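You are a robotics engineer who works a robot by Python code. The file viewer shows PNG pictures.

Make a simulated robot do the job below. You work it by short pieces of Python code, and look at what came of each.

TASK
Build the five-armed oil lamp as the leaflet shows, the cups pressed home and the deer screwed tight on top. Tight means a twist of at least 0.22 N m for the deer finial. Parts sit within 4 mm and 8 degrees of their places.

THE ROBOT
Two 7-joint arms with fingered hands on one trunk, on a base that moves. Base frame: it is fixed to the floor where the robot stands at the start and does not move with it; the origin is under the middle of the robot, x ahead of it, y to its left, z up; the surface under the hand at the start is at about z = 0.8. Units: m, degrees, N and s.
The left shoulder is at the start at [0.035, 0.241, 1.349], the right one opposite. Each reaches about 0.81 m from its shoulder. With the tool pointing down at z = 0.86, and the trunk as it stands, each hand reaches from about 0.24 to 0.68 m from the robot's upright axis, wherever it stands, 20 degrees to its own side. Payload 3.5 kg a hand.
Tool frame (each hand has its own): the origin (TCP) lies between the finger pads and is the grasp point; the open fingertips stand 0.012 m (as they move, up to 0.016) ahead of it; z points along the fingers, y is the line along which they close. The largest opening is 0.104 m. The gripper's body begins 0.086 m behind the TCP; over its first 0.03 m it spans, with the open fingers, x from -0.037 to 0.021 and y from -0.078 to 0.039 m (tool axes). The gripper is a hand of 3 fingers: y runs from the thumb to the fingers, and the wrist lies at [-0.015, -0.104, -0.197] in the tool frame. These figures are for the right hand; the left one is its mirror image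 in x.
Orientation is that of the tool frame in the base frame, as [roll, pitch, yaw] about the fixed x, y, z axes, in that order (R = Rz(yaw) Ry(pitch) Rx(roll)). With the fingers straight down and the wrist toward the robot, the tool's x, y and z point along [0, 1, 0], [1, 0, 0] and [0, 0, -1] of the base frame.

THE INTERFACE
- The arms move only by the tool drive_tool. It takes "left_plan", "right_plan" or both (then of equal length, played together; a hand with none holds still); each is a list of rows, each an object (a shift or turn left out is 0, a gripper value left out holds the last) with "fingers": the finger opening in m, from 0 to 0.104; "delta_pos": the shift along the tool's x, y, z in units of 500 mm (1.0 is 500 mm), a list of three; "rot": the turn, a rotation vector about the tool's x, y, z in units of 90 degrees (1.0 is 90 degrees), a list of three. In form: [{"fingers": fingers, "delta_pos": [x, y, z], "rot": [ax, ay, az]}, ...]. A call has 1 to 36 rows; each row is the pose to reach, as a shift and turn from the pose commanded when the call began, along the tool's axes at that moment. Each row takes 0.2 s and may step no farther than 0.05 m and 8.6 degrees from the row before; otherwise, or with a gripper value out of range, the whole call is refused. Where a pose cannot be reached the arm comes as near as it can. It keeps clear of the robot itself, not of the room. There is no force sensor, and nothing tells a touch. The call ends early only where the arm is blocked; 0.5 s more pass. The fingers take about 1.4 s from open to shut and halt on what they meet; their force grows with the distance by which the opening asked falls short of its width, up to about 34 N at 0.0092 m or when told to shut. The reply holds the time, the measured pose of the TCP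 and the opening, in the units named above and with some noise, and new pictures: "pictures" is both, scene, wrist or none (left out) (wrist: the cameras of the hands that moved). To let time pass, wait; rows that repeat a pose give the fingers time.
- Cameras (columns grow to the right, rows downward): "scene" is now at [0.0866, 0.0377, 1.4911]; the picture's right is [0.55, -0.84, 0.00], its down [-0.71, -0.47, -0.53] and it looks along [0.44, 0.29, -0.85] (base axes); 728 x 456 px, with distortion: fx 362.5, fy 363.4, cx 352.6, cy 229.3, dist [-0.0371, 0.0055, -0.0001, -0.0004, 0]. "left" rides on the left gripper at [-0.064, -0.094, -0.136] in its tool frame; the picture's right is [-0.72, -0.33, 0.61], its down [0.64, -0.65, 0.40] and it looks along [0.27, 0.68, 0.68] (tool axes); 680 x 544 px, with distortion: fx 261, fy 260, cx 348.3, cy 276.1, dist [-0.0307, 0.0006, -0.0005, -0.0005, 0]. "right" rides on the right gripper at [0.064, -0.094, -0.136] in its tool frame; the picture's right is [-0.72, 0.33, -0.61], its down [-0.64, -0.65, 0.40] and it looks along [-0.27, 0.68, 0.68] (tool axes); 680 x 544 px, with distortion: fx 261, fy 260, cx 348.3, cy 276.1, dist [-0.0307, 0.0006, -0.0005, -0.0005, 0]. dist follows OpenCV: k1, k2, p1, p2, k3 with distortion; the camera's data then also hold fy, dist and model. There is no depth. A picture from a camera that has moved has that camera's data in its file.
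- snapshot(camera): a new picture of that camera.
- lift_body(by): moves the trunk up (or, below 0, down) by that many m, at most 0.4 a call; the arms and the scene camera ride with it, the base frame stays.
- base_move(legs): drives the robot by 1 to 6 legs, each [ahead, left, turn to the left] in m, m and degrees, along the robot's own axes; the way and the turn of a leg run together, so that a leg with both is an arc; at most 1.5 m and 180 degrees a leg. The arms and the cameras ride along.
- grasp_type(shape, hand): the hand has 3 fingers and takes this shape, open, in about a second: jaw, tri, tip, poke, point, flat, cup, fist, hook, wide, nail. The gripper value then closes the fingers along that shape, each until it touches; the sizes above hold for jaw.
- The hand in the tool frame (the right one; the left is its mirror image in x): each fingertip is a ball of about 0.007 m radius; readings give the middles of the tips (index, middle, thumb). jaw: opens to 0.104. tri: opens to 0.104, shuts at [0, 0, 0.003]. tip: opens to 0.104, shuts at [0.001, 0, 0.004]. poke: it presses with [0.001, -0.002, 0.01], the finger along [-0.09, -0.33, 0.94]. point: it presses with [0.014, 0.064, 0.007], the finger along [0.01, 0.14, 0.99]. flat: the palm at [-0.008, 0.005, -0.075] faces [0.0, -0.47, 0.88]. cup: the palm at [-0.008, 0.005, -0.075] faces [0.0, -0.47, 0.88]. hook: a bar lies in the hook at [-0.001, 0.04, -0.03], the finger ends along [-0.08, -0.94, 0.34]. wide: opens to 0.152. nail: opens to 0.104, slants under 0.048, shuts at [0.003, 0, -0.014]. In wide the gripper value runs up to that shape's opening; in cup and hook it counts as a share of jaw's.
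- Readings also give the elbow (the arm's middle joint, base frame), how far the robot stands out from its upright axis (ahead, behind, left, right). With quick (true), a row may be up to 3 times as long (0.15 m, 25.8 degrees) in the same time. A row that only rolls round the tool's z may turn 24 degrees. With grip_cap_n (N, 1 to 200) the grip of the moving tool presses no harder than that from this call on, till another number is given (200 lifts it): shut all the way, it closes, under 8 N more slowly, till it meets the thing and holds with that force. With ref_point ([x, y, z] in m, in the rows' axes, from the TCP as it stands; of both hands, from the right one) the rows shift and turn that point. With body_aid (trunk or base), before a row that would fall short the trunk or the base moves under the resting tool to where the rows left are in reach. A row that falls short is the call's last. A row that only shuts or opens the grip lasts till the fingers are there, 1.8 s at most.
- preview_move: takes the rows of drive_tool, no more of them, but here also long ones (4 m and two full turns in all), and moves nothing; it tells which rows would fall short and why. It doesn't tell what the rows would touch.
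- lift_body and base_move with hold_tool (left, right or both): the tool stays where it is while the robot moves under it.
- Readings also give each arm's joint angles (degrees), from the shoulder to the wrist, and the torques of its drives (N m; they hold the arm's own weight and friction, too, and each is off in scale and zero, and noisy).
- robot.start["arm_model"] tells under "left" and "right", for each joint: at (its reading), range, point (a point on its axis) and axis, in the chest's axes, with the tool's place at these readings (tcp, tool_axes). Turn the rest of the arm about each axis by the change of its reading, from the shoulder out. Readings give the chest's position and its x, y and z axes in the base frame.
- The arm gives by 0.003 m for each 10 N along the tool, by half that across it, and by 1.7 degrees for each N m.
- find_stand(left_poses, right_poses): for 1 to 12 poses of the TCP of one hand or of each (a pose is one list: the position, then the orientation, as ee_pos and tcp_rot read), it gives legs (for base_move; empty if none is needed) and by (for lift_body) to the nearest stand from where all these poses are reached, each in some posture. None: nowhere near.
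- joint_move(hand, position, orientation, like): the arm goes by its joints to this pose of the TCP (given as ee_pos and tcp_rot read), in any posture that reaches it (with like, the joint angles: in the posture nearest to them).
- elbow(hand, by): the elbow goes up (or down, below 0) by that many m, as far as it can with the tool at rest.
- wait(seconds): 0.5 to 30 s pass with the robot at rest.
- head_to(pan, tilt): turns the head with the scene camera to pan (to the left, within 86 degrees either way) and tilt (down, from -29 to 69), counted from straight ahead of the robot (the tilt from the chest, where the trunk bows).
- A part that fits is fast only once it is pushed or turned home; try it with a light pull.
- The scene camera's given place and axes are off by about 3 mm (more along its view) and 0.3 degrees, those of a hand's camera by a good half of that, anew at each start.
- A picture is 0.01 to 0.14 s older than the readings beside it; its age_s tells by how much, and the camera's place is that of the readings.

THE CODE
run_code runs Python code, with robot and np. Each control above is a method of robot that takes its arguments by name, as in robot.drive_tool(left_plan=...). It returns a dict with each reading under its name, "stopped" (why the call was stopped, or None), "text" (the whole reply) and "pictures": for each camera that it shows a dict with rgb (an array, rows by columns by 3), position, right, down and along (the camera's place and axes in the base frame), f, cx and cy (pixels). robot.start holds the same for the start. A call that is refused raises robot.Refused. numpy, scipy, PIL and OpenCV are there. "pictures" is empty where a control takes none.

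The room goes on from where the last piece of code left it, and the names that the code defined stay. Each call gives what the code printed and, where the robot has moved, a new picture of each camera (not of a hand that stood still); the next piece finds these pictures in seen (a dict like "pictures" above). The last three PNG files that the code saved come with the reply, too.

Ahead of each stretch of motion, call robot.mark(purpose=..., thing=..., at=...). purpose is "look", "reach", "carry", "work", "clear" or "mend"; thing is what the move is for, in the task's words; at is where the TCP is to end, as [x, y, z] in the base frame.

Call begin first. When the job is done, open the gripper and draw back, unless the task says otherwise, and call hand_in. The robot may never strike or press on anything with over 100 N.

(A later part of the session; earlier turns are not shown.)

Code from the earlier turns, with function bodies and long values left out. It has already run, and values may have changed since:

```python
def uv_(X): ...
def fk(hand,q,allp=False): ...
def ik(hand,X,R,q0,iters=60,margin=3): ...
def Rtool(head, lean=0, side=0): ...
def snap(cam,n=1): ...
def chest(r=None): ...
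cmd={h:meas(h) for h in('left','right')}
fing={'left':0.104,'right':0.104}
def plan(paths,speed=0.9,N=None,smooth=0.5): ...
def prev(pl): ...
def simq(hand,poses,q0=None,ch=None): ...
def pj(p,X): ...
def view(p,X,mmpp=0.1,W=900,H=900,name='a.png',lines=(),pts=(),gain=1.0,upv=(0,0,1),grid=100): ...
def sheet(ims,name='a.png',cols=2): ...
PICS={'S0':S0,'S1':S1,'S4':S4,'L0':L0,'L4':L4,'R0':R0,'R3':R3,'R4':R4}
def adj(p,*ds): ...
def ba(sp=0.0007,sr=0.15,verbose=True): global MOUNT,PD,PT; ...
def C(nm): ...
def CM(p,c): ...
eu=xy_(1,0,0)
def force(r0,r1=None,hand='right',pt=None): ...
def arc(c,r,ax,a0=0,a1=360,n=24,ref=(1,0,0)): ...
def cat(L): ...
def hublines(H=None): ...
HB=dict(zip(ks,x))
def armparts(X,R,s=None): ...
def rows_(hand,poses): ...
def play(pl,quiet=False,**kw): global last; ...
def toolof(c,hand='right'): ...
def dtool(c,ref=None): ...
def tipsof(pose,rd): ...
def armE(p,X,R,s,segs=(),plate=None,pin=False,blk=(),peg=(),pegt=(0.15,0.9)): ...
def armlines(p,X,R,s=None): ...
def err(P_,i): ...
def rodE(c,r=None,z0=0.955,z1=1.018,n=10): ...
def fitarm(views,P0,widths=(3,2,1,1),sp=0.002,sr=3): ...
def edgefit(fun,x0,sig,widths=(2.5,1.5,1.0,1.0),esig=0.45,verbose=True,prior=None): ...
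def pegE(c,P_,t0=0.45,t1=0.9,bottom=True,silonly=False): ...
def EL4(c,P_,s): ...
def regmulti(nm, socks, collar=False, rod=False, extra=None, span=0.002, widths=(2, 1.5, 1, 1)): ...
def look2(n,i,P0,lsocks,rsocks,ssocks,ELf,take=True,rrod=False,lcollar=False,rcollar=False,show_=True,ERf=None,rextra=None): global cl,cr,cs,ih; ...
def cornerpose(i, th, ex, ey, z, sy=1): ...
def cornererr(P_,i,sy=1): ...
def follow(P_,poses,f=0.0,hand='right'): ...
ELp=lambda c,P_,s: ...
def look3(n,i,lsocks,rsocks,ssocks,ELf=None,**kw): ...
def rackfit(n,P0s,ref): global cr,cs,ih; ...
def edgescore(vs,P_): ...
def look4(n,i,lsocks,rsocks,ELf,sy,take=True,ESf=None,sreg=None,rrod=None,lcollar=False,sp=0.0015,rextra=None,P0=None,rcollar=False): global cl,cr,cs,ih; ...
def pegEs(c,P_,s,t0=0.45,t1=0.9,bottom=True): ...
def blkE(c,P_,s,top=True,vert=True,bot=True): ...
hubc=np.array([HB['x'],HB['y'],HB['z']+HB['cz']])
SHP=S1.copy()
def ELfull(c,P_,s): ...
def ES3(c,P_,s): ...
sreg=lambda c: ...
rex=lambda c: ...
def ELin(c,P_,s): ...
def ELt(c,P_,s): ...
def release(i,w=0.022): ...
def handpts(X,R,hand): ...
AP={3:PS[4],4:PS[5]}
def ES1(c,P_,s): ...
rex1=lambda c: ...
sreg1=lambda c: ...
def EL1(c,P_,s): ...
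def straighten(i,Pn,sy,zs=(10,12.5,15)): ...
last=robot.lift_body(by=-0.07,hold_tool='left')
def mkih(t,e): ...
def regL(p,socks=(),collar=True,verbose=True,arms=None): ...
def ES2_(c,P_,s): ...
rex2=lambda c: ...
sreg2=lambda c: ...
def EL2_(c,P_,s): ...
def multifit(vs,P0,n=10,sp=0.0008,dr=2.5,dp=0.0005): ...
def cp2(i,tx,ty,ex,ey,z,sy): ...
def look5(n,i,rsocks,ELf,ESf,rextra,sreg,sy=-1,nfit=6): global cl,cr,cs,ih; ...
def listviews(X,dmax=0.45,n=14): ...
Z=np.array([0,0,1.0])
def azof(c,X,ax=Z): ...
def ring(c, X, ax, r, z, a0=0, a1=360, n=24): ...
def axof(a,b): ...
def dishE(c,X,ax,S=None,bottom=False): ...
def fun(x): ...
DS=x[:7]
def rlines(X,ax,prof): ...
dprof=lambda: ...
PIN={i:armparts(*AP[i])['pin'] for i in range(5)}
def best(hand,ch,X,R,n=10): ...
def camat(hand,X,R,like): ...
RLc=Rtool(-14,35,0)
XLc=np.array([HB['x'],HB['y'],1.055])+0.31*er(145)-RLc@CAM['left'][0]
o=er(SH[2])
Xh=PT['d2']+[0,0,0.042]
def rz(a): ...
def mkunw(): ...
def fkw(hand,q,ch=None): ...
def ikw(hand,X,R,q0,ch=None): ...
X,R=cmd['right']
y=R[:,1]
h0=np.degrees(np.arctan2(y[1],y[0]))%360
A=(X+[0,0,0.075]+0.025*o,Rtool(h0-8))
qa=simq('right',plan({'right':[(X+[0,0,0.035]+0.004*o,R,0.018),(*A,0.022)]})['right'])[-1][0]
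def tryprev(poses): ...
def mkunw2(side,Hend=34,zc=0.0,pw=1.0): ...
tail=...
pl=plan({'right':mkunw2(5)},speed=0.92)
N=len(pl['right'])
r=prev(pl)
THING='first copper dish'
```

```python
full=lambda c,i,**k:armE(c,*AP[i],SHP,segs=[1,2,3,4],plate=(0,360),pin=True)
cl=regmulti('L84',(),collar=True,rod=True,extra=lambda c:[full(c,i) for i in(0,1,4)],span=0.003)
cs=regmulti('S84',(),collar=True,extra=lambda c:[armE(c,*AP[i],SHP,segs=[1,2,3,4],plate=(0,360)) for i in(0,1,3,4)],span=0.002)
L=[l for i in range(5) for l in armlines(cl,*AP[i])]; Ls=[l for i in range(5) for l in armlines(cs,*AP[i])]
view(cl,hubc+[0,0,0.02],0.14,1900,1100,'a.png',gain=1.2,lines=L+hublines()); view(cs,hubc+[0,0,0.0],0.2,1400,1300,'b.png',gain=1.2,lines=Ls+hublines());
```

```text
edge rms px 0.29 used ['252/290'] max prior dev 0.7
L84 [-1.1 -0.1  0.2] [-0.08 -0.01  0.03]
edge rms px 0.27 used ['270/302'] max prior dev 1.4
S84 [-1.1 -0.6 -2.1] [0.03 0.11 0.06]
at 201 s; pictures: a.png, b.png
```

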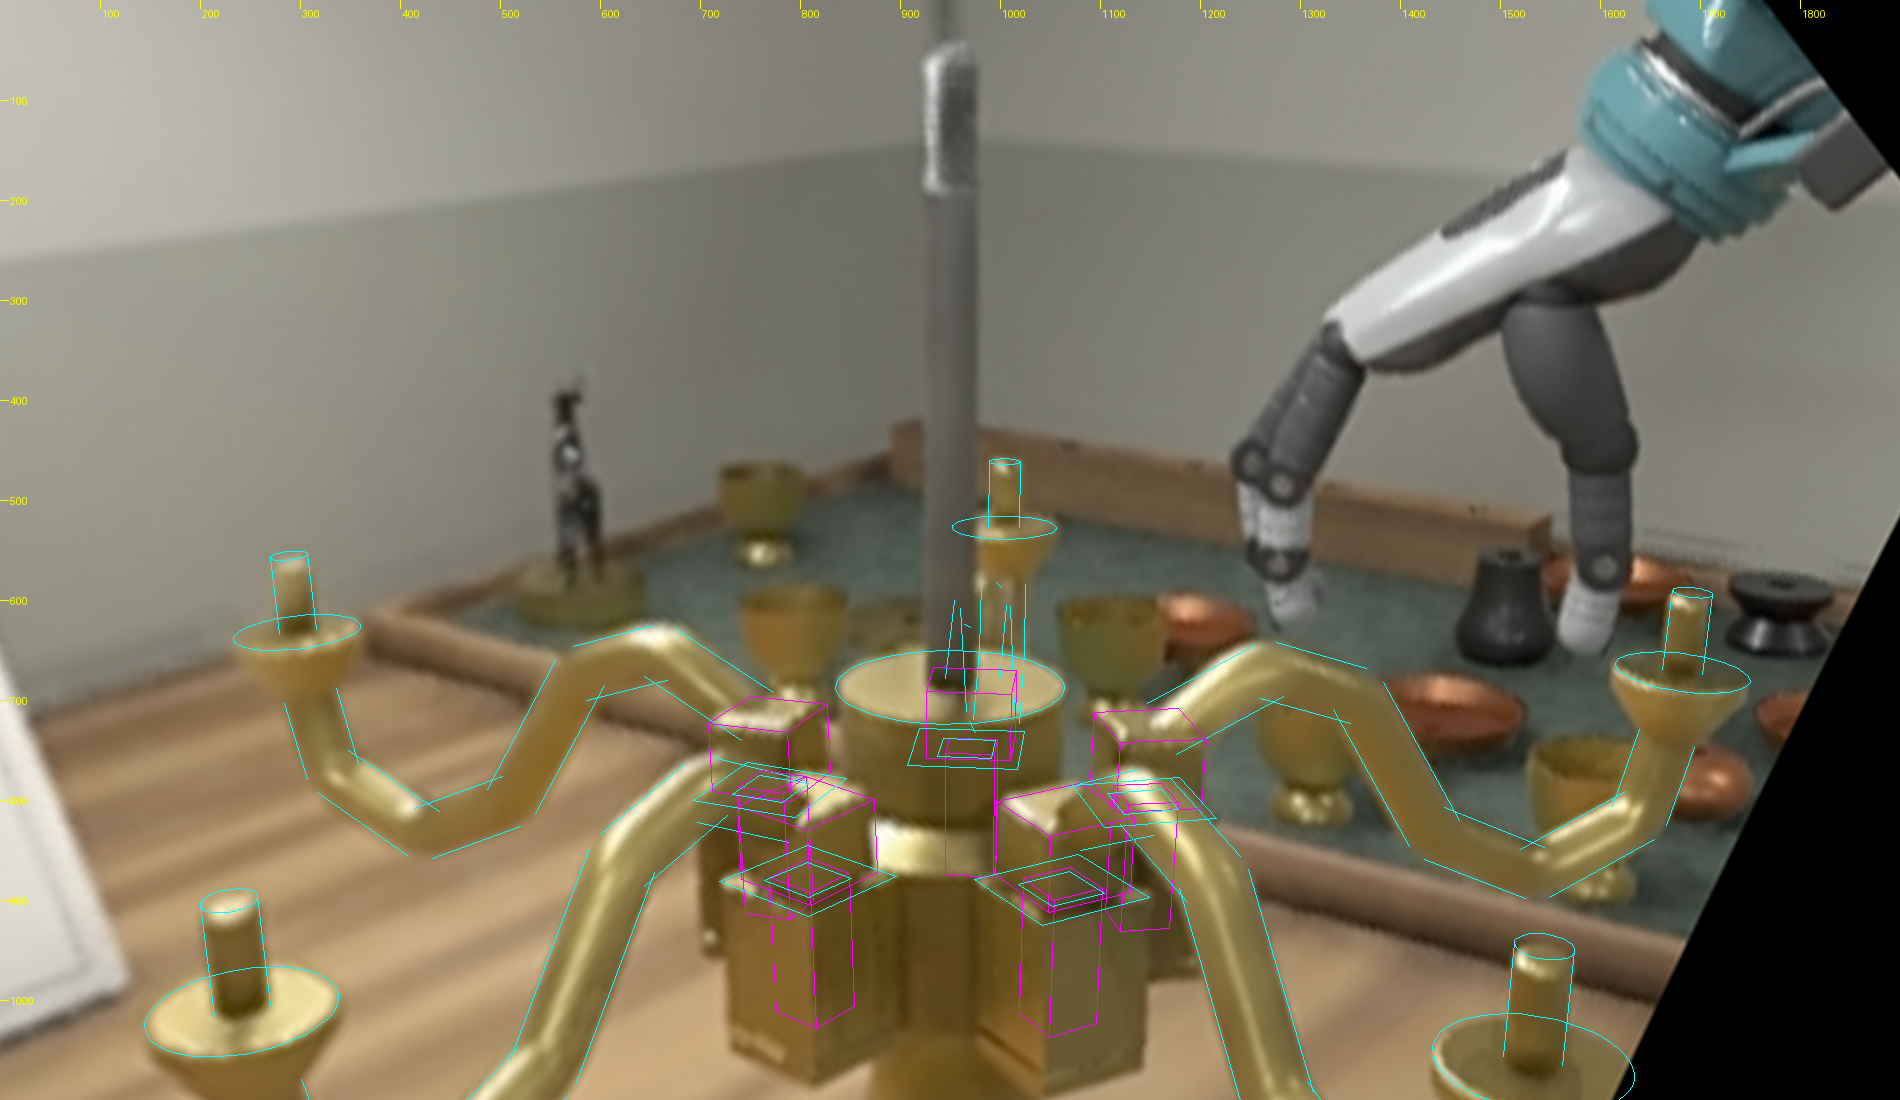

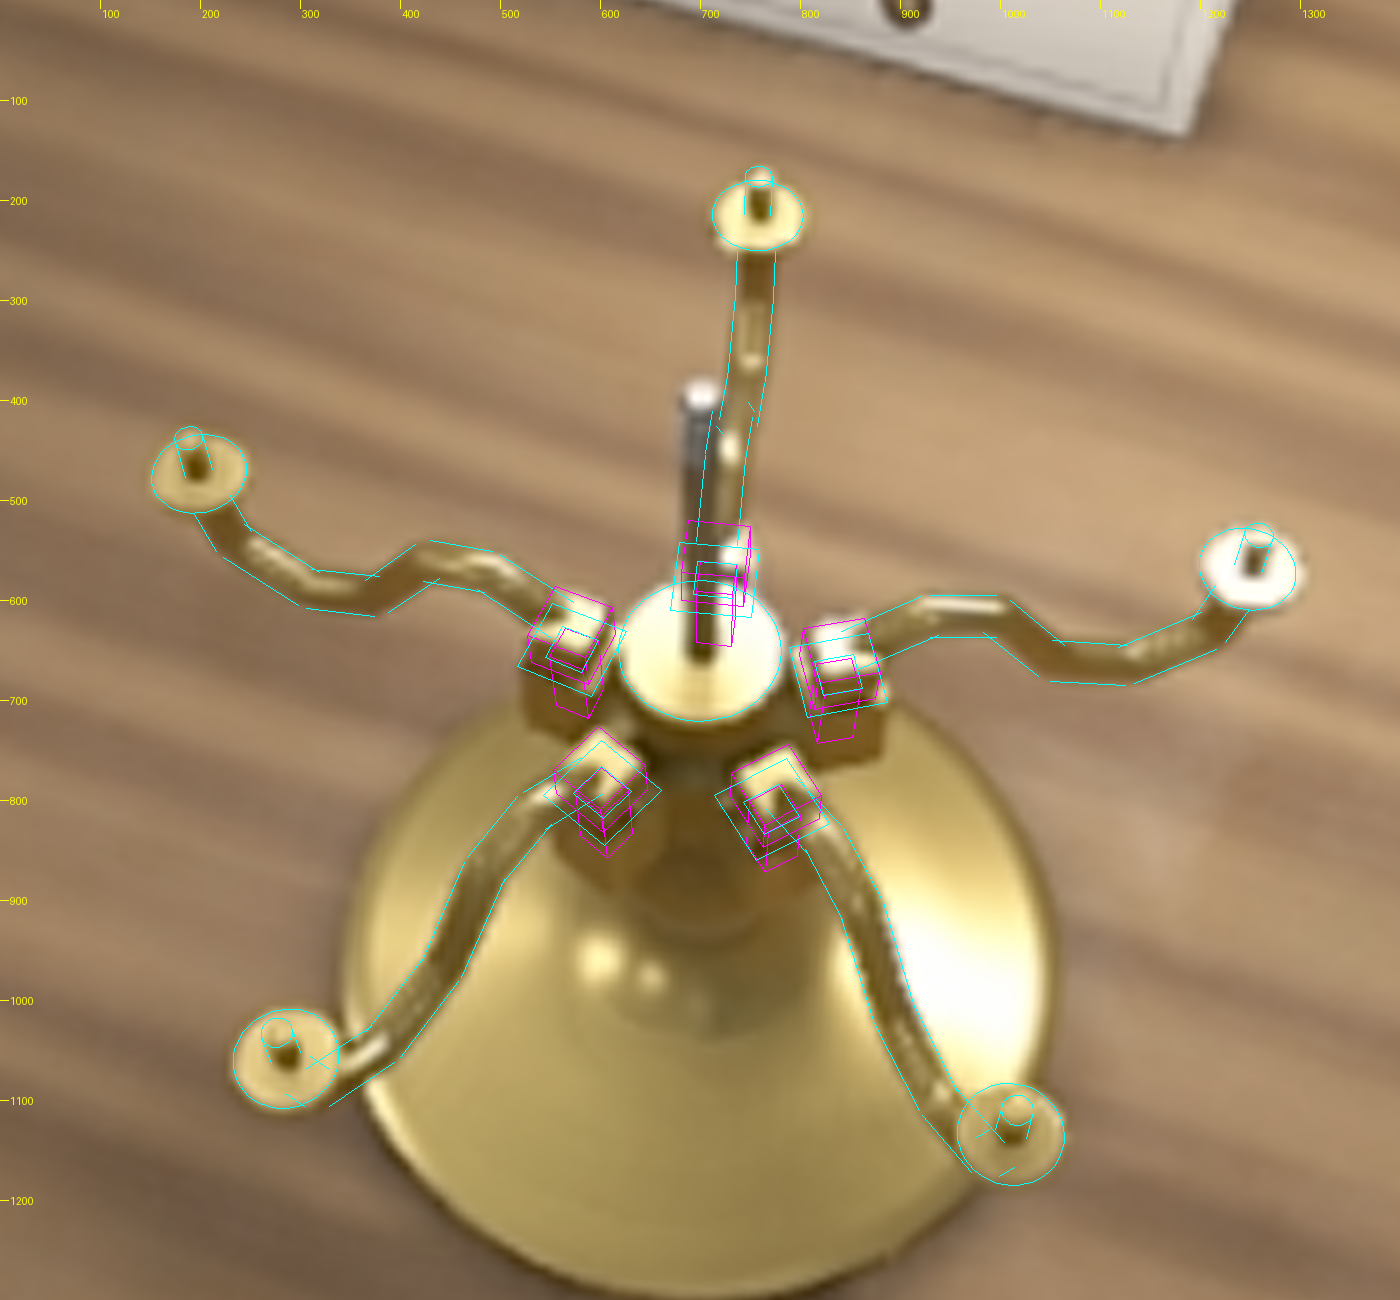

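```python
def CL(p):
    q=dict(C('L84')); q['rgb']=p['rgb']; q['f32']=p.get('f32'); return q
for i in range(5):
    fl=(lambda c,A,s,i=i:(c,*armE(c,*A,s,segs=[1,2,3,4] if i!=2 else [],plate=(0,360) if i!=2 else (-150,-30),pin=True)))
    fs=(lambda c,A,s:(c,*armE(c,*A,s,segs=[1,2,3,4],plate=(0,360))))
    P_=fitarm([(cl,fl),(cs,fs)],AP[i],widths=(1.5,1,1),sp=0.0003,sr=0.7); a=armparts(*P_); print(i,(a['pin']-PIN[i])*1000,a['pin'],a['ax']); err(P_,i); AP[i]=P_; PIN[i]=a['pin']
def fitdish(vs,X0,ax0=Z,sp=0.002,sa=0.03,widths=(4,2,1,0.8),verbose=True):
    def fun(x): return [(c,*f(c,X0+x[:3],axof(ax0[0]/ax0[2]+x[3],ax0[1]/ax0[2]+x[4]))) for c,f in vs]
    x,sd=edgefit(fun,np.zeros(5),[sp]*3+[sa]*2,widths=widths,verbose=verbose)
    if verbose: print('sd',(sd[:3]*1000).round(2),np.degrees(sd[3:]).round(2))
    return X0+x[:3],axof(ax0[0]/ax0[2]+x[3],ax0[1]/ax0[2]+x[4])
cr=C('R84'); Xd,ax=fitdish([(cr,dishE)],PT['d2'],sa=0.003); print(Xd,(Xd-PT['d2'])*1000,ax,dtool(cr))
view(cr,Xd,0.12,1200,1000,'a.png',gain=1.3,lines=rlines(Xd,ax,dprof()));
```

```text
edge rms px 0.27 used ['77/80', '66/68'] max prior dev 0.4
0 [0.129  0.0038 0.0693] [0.2969 0.4978 0.9548] [-0.0034  0.0354  0.9994]
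peg tip rel. socket mm (out,left,up) [ -1.12   0.14 -19.69] tilt deg [0.3 2.  0.3]
edge rms px 0.32 used ['72/80', '54/68'] max prior dev 1.1
1 [ 0.3746 -0.1083 -0.4509] [0.4228 0.4457 0.9551] [0.0395 0.018  0.9991]
peg tip rel. socket mm (out,left,up) [ -1.02  -0.16 -18.65] tilt deg [0.3 2.5 0.1]
edge rms px 0.24 used ['26/32', '67/68'] max prior dev 1.7
2 [ 0.1897 -0.4867  0.5499] [0.4117 0.31   0.9554] [ 0.0186 -0.0243  0.9995]
peg tip rel. socket mm (out,left,up) [ -0.32  -0.52 -19.52] tilt deg [0.4 1.7 0.5]
edge rms px 0.32 used ['59/80', '65/68'] max prior dev 1.5
3 [0.539  0.2292 0.2711] [0.28   0.2783 0.9554] [-0.0062 -0.032   0.9995]
peg tip rel. socket mm (out,left,up) [ -0.41   0.38 -19.36] tilt deg [-0.4  1.8  0.1]
edge rms px 0.25 used ['63/80', '62/68'] max prior dev 0.5
4 [-0.0404  0.0317 -0.4817] [0.2082 0.3951 0.9549] [-0.0392  0.0045  0.9992]
peg tip rel. socket mm (out,left,up) [ -0.63  -0.   -19.15] tilt deg [ 0.1  2.3 -0. ]
edge rms px 0.19 used ['73/88'] max prior dev 0.5
sd [0.26 0.07 0.37] [0.16 0.16]
[0.5317 0.0537 0.8133] [-0.02    0.0311  0.3468] [-0.0015  0.0004  1.    ] (array([ 0.4, -0.1, -2.1]), array([-0.47,  0.06,  0.1 ]))
at 201 s; pictures: a.png
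```

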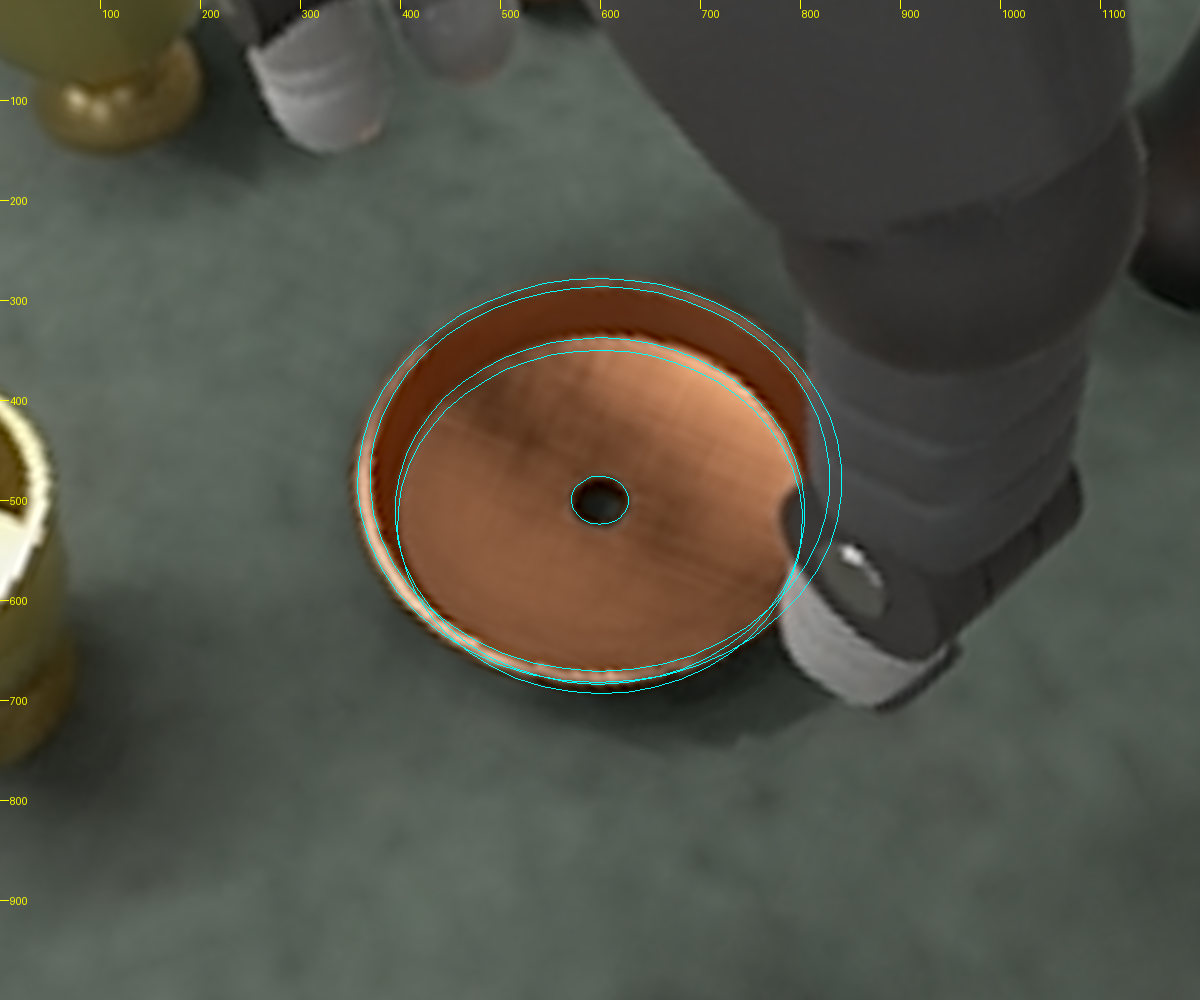

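```python
def graspdish(Xd,R,off=(0.0015,0.0),dz=0.0097,f0=0.066,zb=0.0013,cap=8,seenoff=np.zeros(3)):
    Xg=Xd+R[:,0]*off[0]+R[:,1]*off[1]+[0,0,dz+zb]-seenoff
    robot.mark(purpose='reach',thing=THING,at=Xg.tolist())
    X0=cmd['right'][0]; h=X0[2]-Xg[2]
    rows=[(Xg+[0,0,h*0.62],R,(fing['right']+f0)/2),(Xg+[0,0,h*0.25],R,f0),(Xg+[0,0,0.002],R,f0),(Xg,R,f0),(Xg,R,0.03)]
    r0=last; play({'right':rows},grip_cap_n=cap); print(last['right_fingertips'],force(r0)[0])
graspdish(Xd,Rtool(34))
PICS['R85']=snap('right',5); cr=C('R85'); print(dtool(cr))
Xd2,ax=fitdish([(cr,dishE)],Xd); T=toolof(cr); print((Xd2-Xd)*1000,ax,'in hand',T[1].T@(Xd2-T[0])*1000)
view(cr,Xd,0.12,1200,1000,'a.png',gain=1.3,lines=rlines(Xd2,ax,dprof()),pts=tipsof(T,last));
```

```text
right pos [0.5312 0.0539 0.8226] meas-cmd mm [ 0.4 -1.  -1.7] rot [-0.36 -0.    0.1 ] w 0.0482 q [-5.7, 79.1, -58.6, 102.3, -22.9, -35.1, 122.6] tq [2.3, 11.0, 4.05, 0.74, -0.2, -0.03, -0.07] elbow [0.4518, -0.1508, 1.265]
t 203.3 chest [0.0028, 0.1387, 1.3502] stopped None
[[0.0064, 0.0301, 0.0032], [-0.0108, 0.0311, 0.0041], [-0.0001, -0.0321, 0.0031]] [-0.0876 -0.2479  0.8586]
(array([ 0.7, -0.5, -2.2]), array([-0.4 ,  0.1 ,  0.14]))
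edge rms px 0.20 used ['53/88'] max prior dev 1.0
sd [0.58 0.11 0.7 ] [0.44 0.47]
[ 0.6901 -0.4128  0.0796] [-0.0299 -0.0271  0.9992] in hand [-1.3689  0.0541  8.7128]
at 203 s; pictures: scene, right, a.png
```

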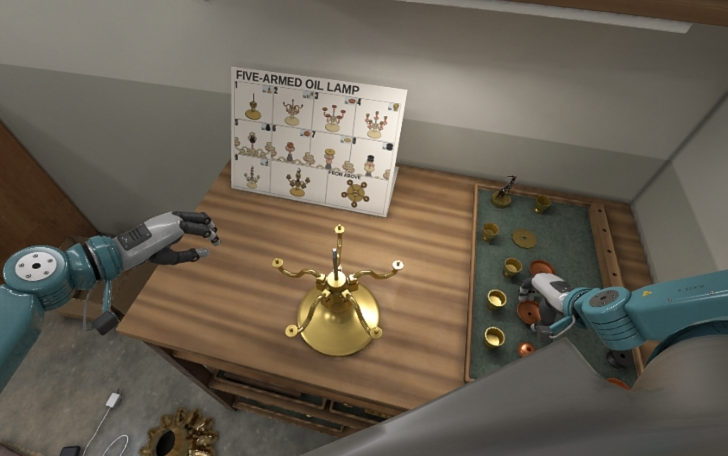

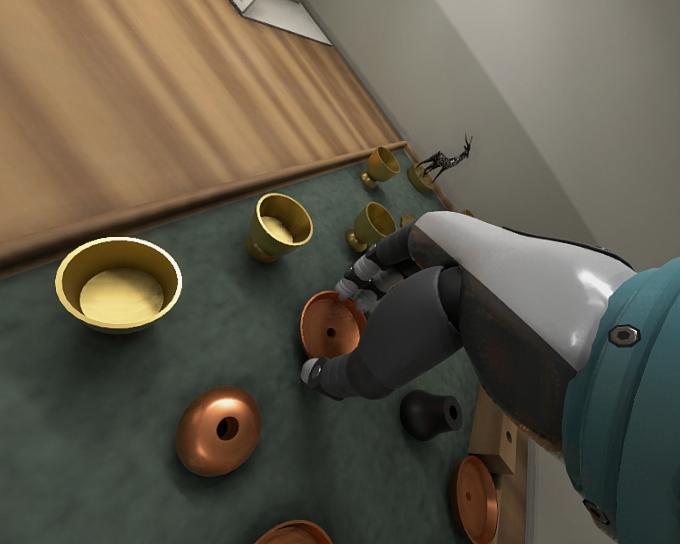

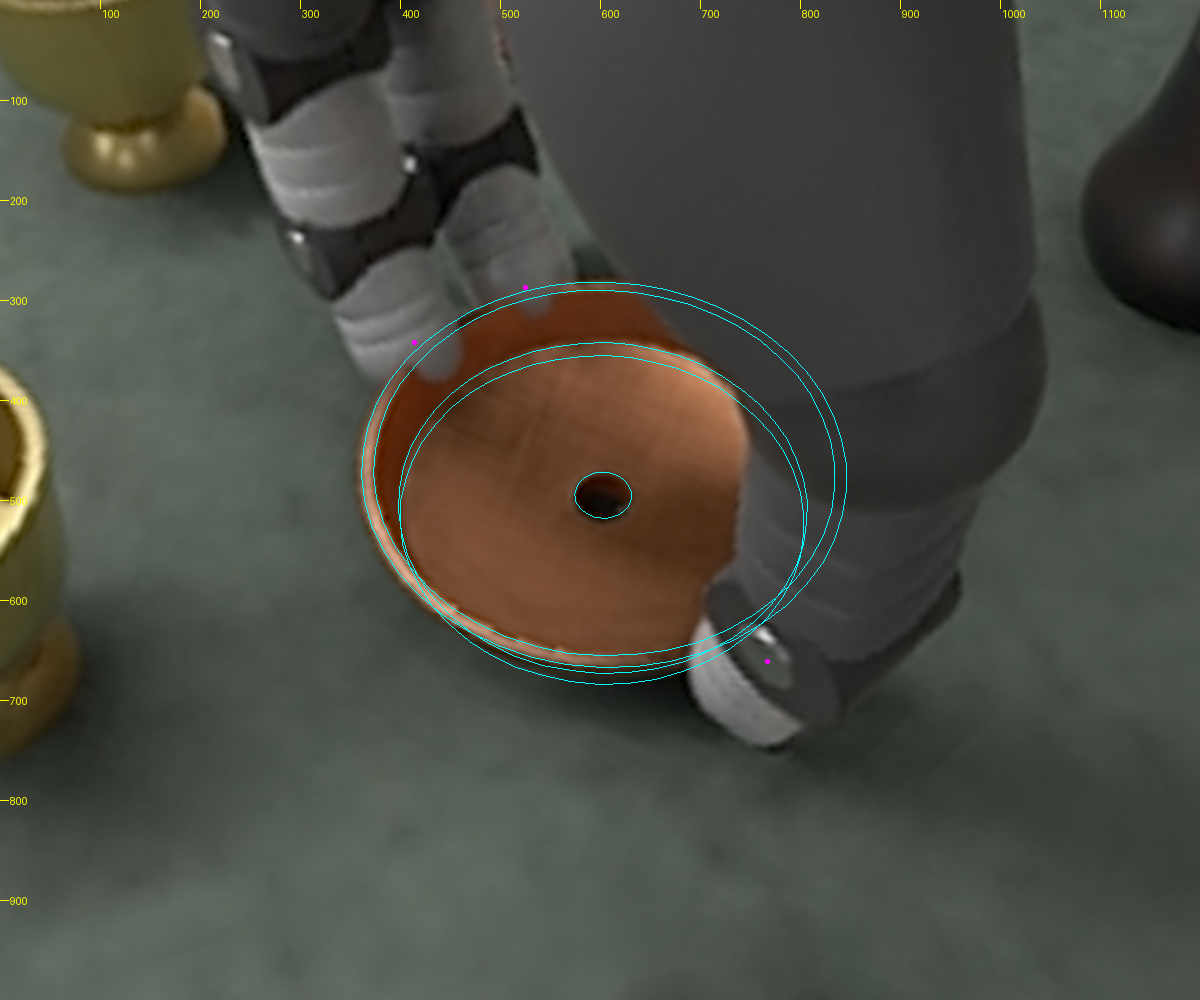

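```python
def hp2(X,R,w=0.056):
    a=w/2+0.007
    P=[(0,a,0,0.012),(0,-a,0,0.009),(-0.003,a+0.014,-0.035,0.02),(0,-a-0.008,-0.035,0.013),(0,-a-0.008,-0.07,0.022),(0,0.02,-0.08,0.026),(-0.008,-0.02,-0.1,0.032),(-0.01,-0.06,-0.14,0.038),(-0.015,-0.104,-0.197,0.04),(0.064,-0.094,-0.136,0.025)]
    return [(X+R@np.array(p[:3]),p[3]) for p in P]
def rodclear(poses,top=1.0375,rr=0.004,w=0.056,load=0.029):
    return min(np.linalg.norm(p-np.array([HB['x'],HB['y'],min(p[2],top)]))-r-rr for X,R,f in poses for p,r in hp2(X,R,w)+[(X+R@np.array([0,0,0.008]),load)])
ihd=np.array([-0.0014,0,0.0087]); OFF=np.array([0,0.002,-0.0025])
H0=55; Rp=Rtool(H0); Xp=PIN[0]+[0,0,0.0025+0.007]-Rp@ihd-OFF
X,R=cmd['right']
w=[(X+[0,0,0.05],R,0.03),(X+[0,0.03,0.13],R),(np.array([0.49,0.25,1.02]),Rtool(40)),(np.array([0.455,0.42,1.03]),Rtool(46)),(np.array([0.37,0.505,1.025]),Rtool(52)),(Xp+[0.005,0.003,0.035],Rp),(Xp,Rp)]
pl=plan({'right':w},speed=0.8); prev(pl); print(rodclear(pl['right']),Xp)
for (q,e,el),(X_,R_,f) in list(zip(simq('right',pl['right']),pl['right']))[::2]: print(X_,q.round(0),e,uv_(el).round(2))
```

```text
20 rows; every row is in reach
right fingertips at the last pose, as now bent (base frame): [[0.308, 0.525, 0.969], [0.322, 0.516, 0.969], [0.277, 0.47, 0.97]]
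0.06210278181182188 [0.2957 0.4966 0.9755]
[0.5308 0.0551 0.834 ] [ -6.  81. -58. 105. -23. -36. 124.] 0 [ 0.38 -0.29  1.28]
[0.5308 0.0644 0.8974] [ -6.  92. -57. 117. -16. -39. 123.] 0 [ 0.39 -0.29  1.34]
[0.5253 0.1062 0.9606] [ -3.  99. -50. 128.  -0. -43. 112.] 0 [ 0.4  -0.29  1.37]
[0.5083 0.176  0.9906] [  0.  89. -37. 132.  19. -55.  89.] 0 [ 0.4  -0.29  1.33]
[0.4909 0.2476 1.0162] [ 13.  69. -33. 131.  27. -73.  70.] 0 [ 0.4  -0.25  1.24]
[0.4749 0.3234 1.0243] [ 27.  52. -38. 123.  25. -84.  60.] 0 [ 0.42 -0.18  1.18]
[0.4576 0.3993 1.0285] [ 38.  38. -44. 112.  22. -87.  56.] 0 [ 0.43 -0.1   1.16]
[0.4128 0.4621 1.0275] [ 44.  27. -49. 103.  18. -88.  54.] 0 [ 0.43 -0.03  1.15]
[0.3482 0.5012 1.0199] [ 46.  17. -54.  98.  14. -89.  56.] 0 [0.42 0.02 1.15]
[0.2988 0.4975 0.9847] [ 42.  13. -59.  98.   9. -88.  59.] 0 [0.39 0.03 1.13]
at 203 s; pictures: scene
```

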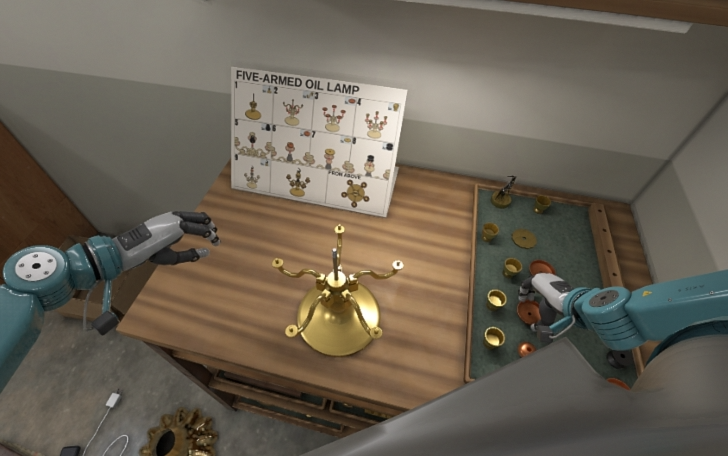

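```python
robot.mark(purpose='carry',thing=THING,at=Xp.tolist())
play(pl,grip_cap_n=5); print(last['right_fingertips'])
PICS['R86']=snap('right',5); PICS['L86']=snap('left',6); PICS['S86']=snap('scene',6)
cr=C('R86'); cl=CL(PICS['L86']); cs=C('S86'); T=toolof(cr); Xd=T[0]+T[1]@ihd
sheet([view(c,PIN[0],0.14,1000,800,None,gain=1.2,lines=armlines(c,*AP[0])+rlines(Xd,Z,dprof()))['im'] for c in (cr,cl,cs)],'a.png',2)
```

```text
right pos [0.2962 0.4955 0.9751] meas-cmd mm [ 0.5 -1.1 -0.4] rot [ 0.02 -0.14 -0.2 ] w 0.0475 q [41.4, 13.7, -61.1, 97.4, 8.4, -86.3, 60.9] tq [10.28, -0.98, 4.96, 3.69, -0.51, 0.66, -0.03] elbow [0.364, 0.1509, 1.1249]
t 207.7 chest [0.0025, 0.1397, 1.3507] stopped None
[[0.0077, 0.0286, 0.0045], [-0.0112, 0.0303, 0.0043], [-0.0004, -0.0348, 0.0032]]
at 208 s; pictures: scene, right, a.png
```

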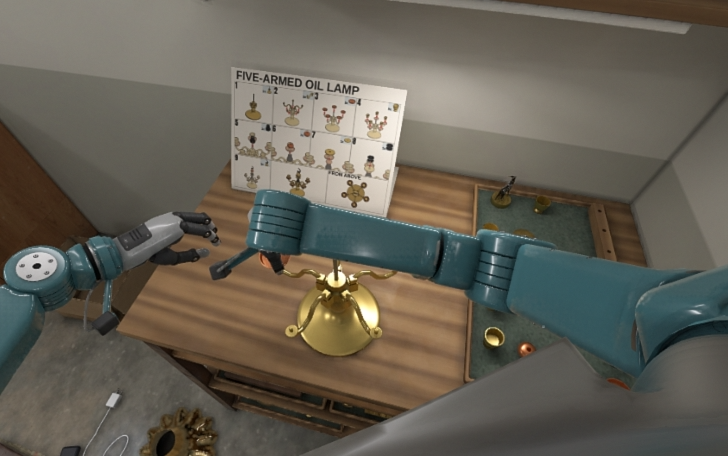

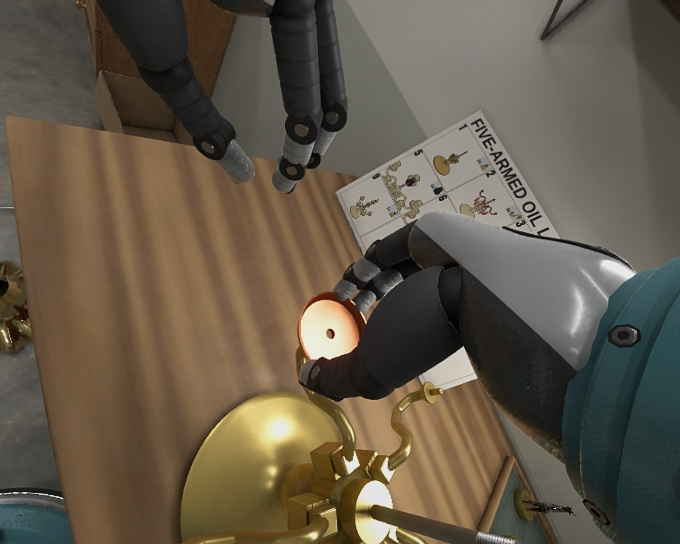

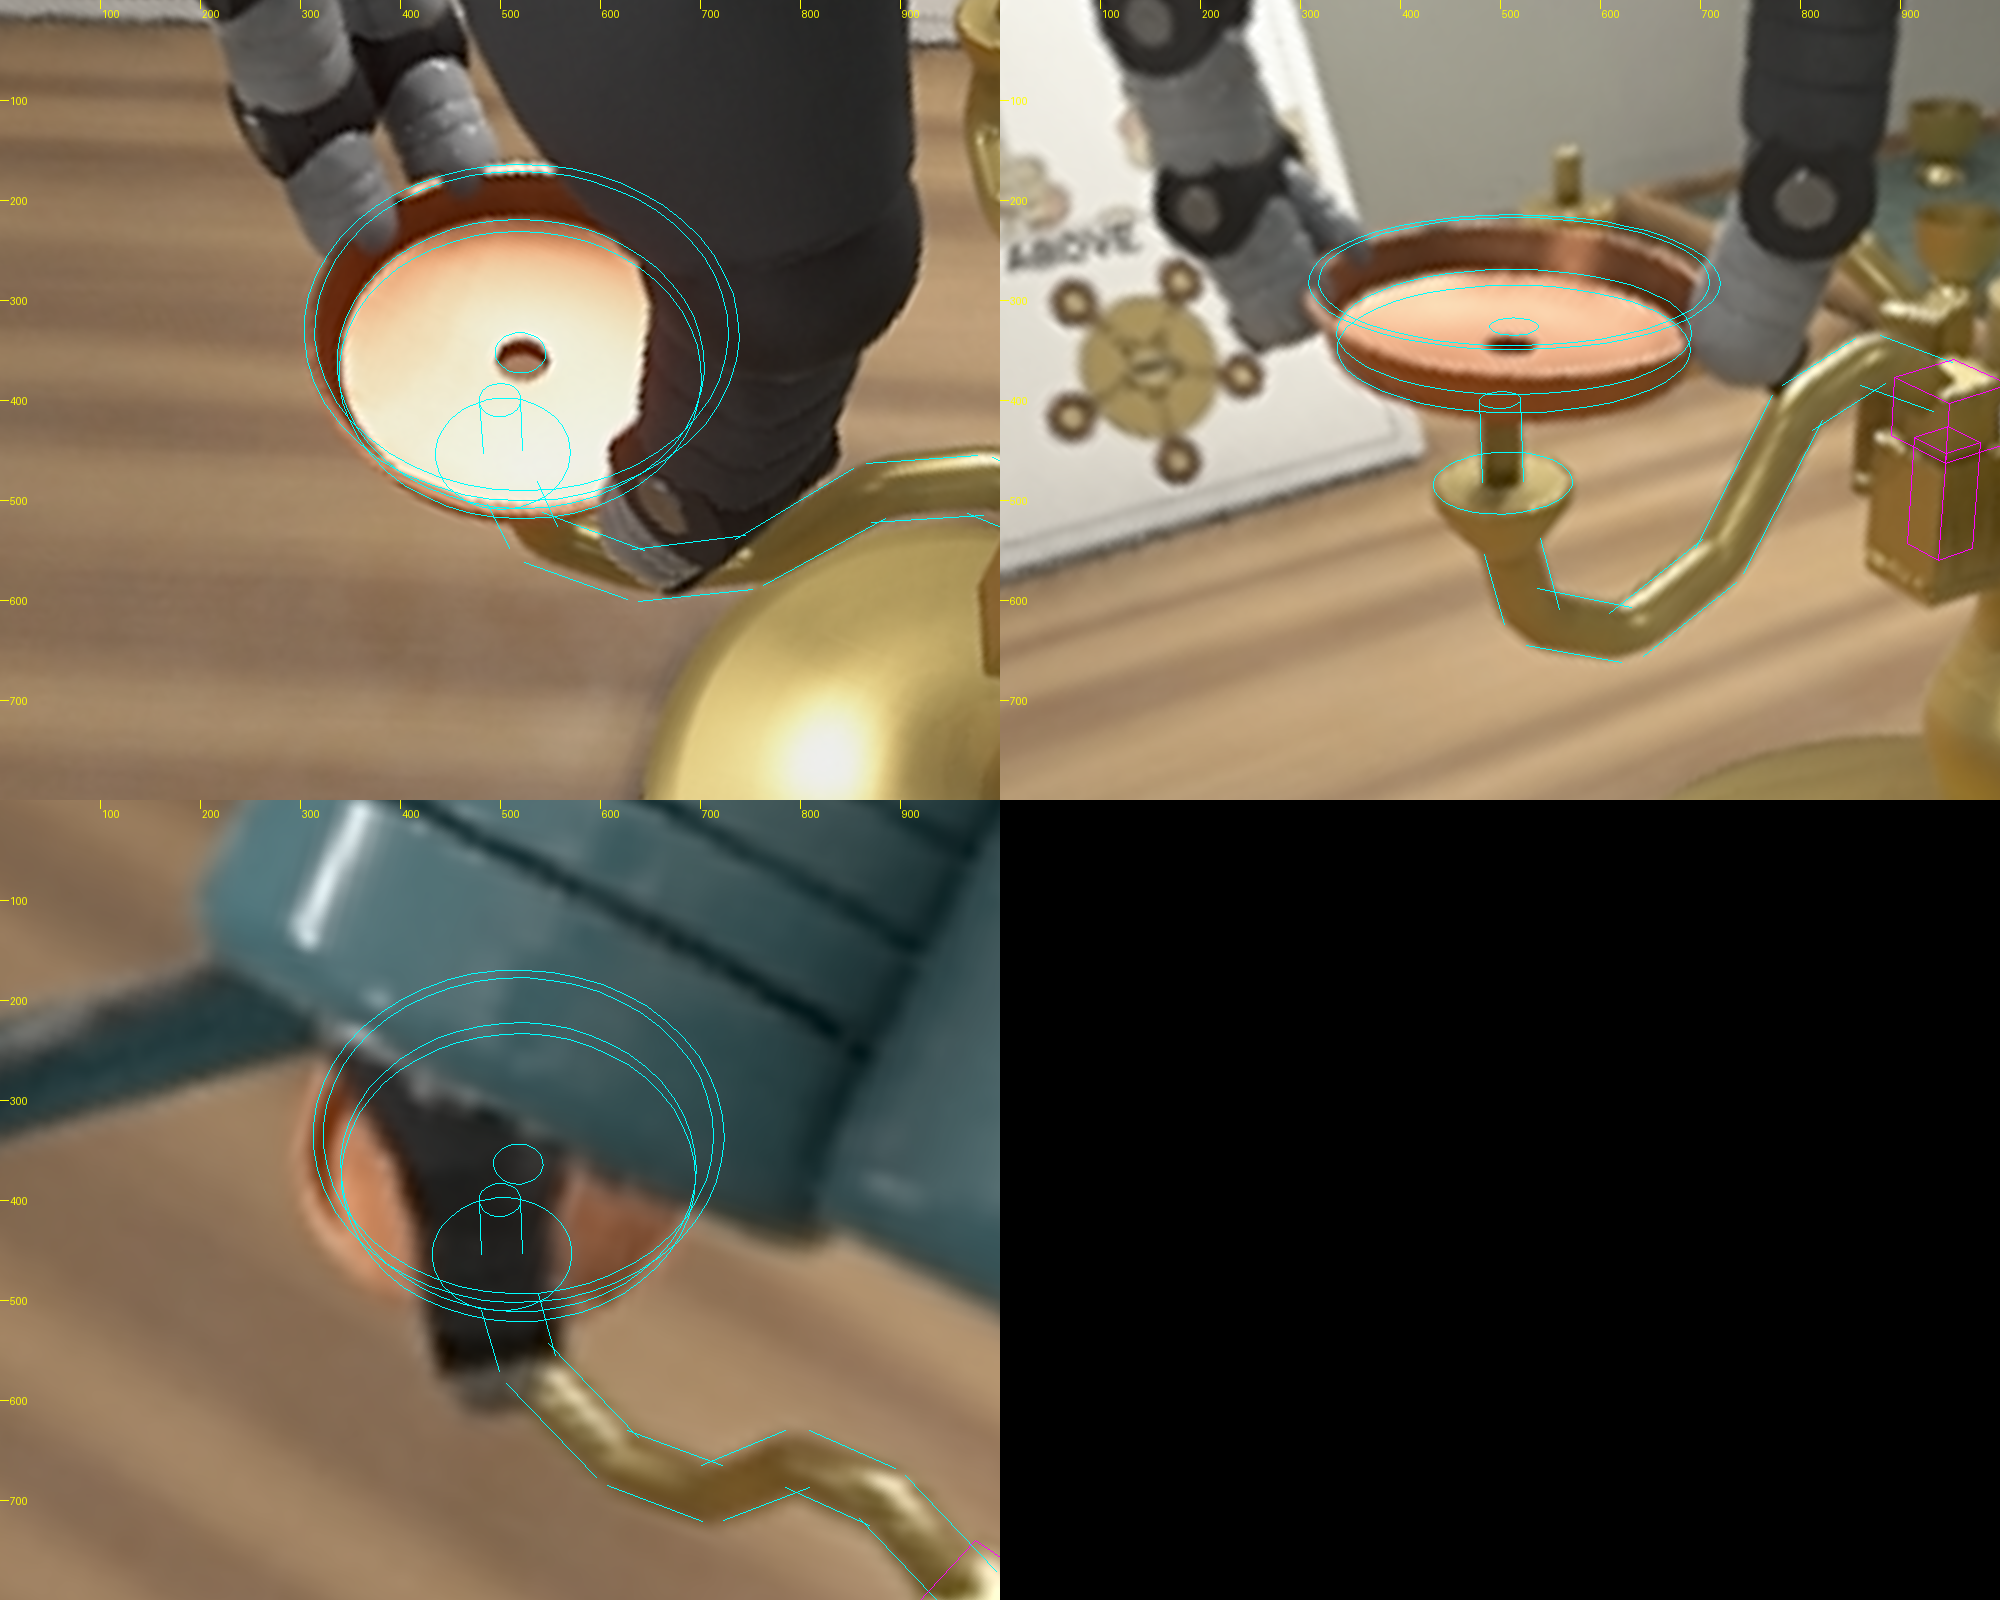

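```python
def caps(T,rd=None):
    rd=rd or last; t=[np.array(a) for a in rd['right_fingertips']]; W=lambda p:T[0]+T[1]@p; K=[]
    for a in t[:2]:
        b=a+[0,0.011,-0.015]; c=a+[0,0.019,-0.038]; d=np.array([a[0],0.033,-0.076]); K+=[(W(a),W(b),0.0085),(W(b),W(c),0.0095),(W(c),W(d),0.011)]
    a=t[2]; b=a+[0,-0.008,-0.018]; c=a+[0,-0.007,-0.048]; d=np.array([0.001,a[1]*0.35-0.022,-0.082]); K+=[(W(a),W(b),0.0095),(W(b),W(c),0.0105),(W(c),W((c+d)/2),0.0145),(W((c+d)/2),W(d),0.018)]
    K+=[(W(np.array([-0.008,0.025,-0.085])),W(np.array([-0.01,-0.05,-0.135])),0.024),(W(np.array([-0.01,-0.05,-0.135])),W(np.array([-0.015,-0.104,-0.197])),0.04)]
    return K
def vis(c,P,K,m=0.0008):
    e=c['position']; ok=np.ones(len(P),bool); D=P-e; Ln=np.linalg.norm(D,axis=1); D=D/Ln[:,None]
    for a,b,r in K:
        for s in np.linspace(0,1,7):
            q=a+s*(b-a)-e; t=np.minimum(D@q,Ln); ok&=np.linalg.norm(q-D*t[:,None],axis=1)>r+m
    return ok
def masked(f,c,X,ax,K):
    P,T=f(c,X,ax); ok=vis(c,P,K); return lambda c,X,ax:tuple(a[ok] for a in f(c,X,ax))
def elev(c,X,ax=Z): v=c['position']-X; return np.degrees(np.arcsin(v@ax/np.linalg.norm(v)))
def dishE2(c,X,ax):
    S=DS; el=elev(c,X); L=[ring(c,X,ax,S[3],S[4],n=48)]
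    if el>35: L+=[ring(c,X,ax,S[0],0,n=16),ring(c,X,ax,S[1],0,75,285,30),ring(c,X,ax,S[2],S[4],60,300,30)]
    else: L+=[ring(c,X,ax,S[1],0,110,250,20),ring(c,X,ax,S[5],S[6],-65,65,20)]
    return cat(L)
def seenarms(c,ids,K,segs=(1,2,3,4),plate=True,pin=False,collar=True,rod=True,stem=False):
    def E(c):
        L=[armE(c,*AP[i],SHP,segs=segs if not stem else (0,)+tuple(segs),plate=(0,360) if plate and i in BARE else None,pin=pin and i in BARE) for i in ids]
        if collar: L.append(arc(hubc,HB['cr'],[0,0,1],n=30))
        if rod: L.append(rodE(c))
        return cat(L)
    P,T=E(c); ok=vis(c,P,K); u=pj(c,P); H,W=c['rgb'].shape[:2]; ok&=(u[:,0]>4)&(u[:,0]<W-4)&(u[:,1]>4)&(u[:,1]<H-4)&((P-c['position'])@c['along']>0.02)
    return lambda c:[tuple(a[ok] for a in E(c))]
BARE={1,2,3,4}
def disccaps(X,r,h=0.004): # a flat round thing as capsules
    return [(X+[-np.sqrt(r*r-y*y)+h,y,0],X+[np.sqrt(r*r-y*y)-h,y,0],h*1.4) for y in np.arange(-r+h,r-h+1e-6,h*1.3)]
def regL2(nm,ids,K):
    c0_=CL(PICS[nm]); E=seenarms(c0_,ids,K,pin=True)
    d,sd=edgefit(lambda x:[(adj(c0_,x),*E(adj(c0_,x))[0])],np.zeros(6),[0.0007]*3+[np.radians(0.1)]*3,widths=(2.5,1.5,1,1)); print(nm,(d[:3]*1000).round(1),np.degrees(d[3:]).round(2)); return adj(c0_,d)
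K=caps(T); K2=K+disccaps(Xd+[0,0,0.002],0.03)
cr=regmulti('R86',(),extra=seenarms(CM(PICS['R86'],'R'),range(5),K2)); print(dtool(cr)); T=toolof(cr); K=caps(T); Xd=T[0]+T[1]@ihd
cl=regL2('L86',(0,3,4),K+disccaps(Xd+[0,0,0.002],0.03))
Xd,ax=fitdish([(cr,masked(dishE2,cr,Xd,Z,K))],Xd)
Xd,ax=fitdish([(c,masked(dishE2,c,Xd,ax,K)) for c in (cr,cl)],Xd,ax,sa=0.06)
def relpin(X,ax,i,bot=0.0025):
    a=armparts(*AP[i]); b=X-ax*bot; d=b-a['pin']; h=d@a['ax']; print('hole bottom - pin top mm',(1000*(d-h*a['ax'])).round(2),'up %.2f'%(h*1000),'axis diff deg',np.degrees(ax-a['ax'])[:2].round(1)); return d
relpin(Xd,ax,0); print('in hand',T[1].T@(Xd-T[0])*1000,np.degrees(T[1].T@ax))
sheet([view(c,PIN[0],0.12,1000,800,None,gain=1.2,lines=armlines(c,*AP[0])+rlines(Xd,ax,dprof()),pts=masked(dishE2,c,Xd,ax,K)(c,Xd,ax)[0])['im'] for c in (cr,cl)],'a.png',2)
```

```text
edge rms px 0.23 used ['98/127'] max prior dev 1.2
R86 [-1.8 -1.2 -0. ] [ 0.15 -0.05  0.07]
(array([-0.4,  1.4, -2.3]), array([ 0.05, -0.06, -0.02]))
edge rms px 0.30 used ['208/249'] max prior dev 0.2
L86 [-0.   0.1 -0. ] [ 0.01  0.02 -0.02]
edge rms px 0.27 used ['43/54'] max prior dev 3.2
sd [0.52 0.28 0.71] [0.5  0.62]
edge rms px 0.25 used ['49/53', '51/68'] max prior dev 1.2
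sd [0.11 0.07 0.09] [0.19 0.23]
hole bottom - pin top mm [-1.6  -1.61  0.05] up 7.95 axis diff deg [-1.1 -4.8]
in hand [-0.7944 -1.4495  7.8713] [ -0.5474  -2.9257 -57.2184]
at 208 s; pictures: a.png
```

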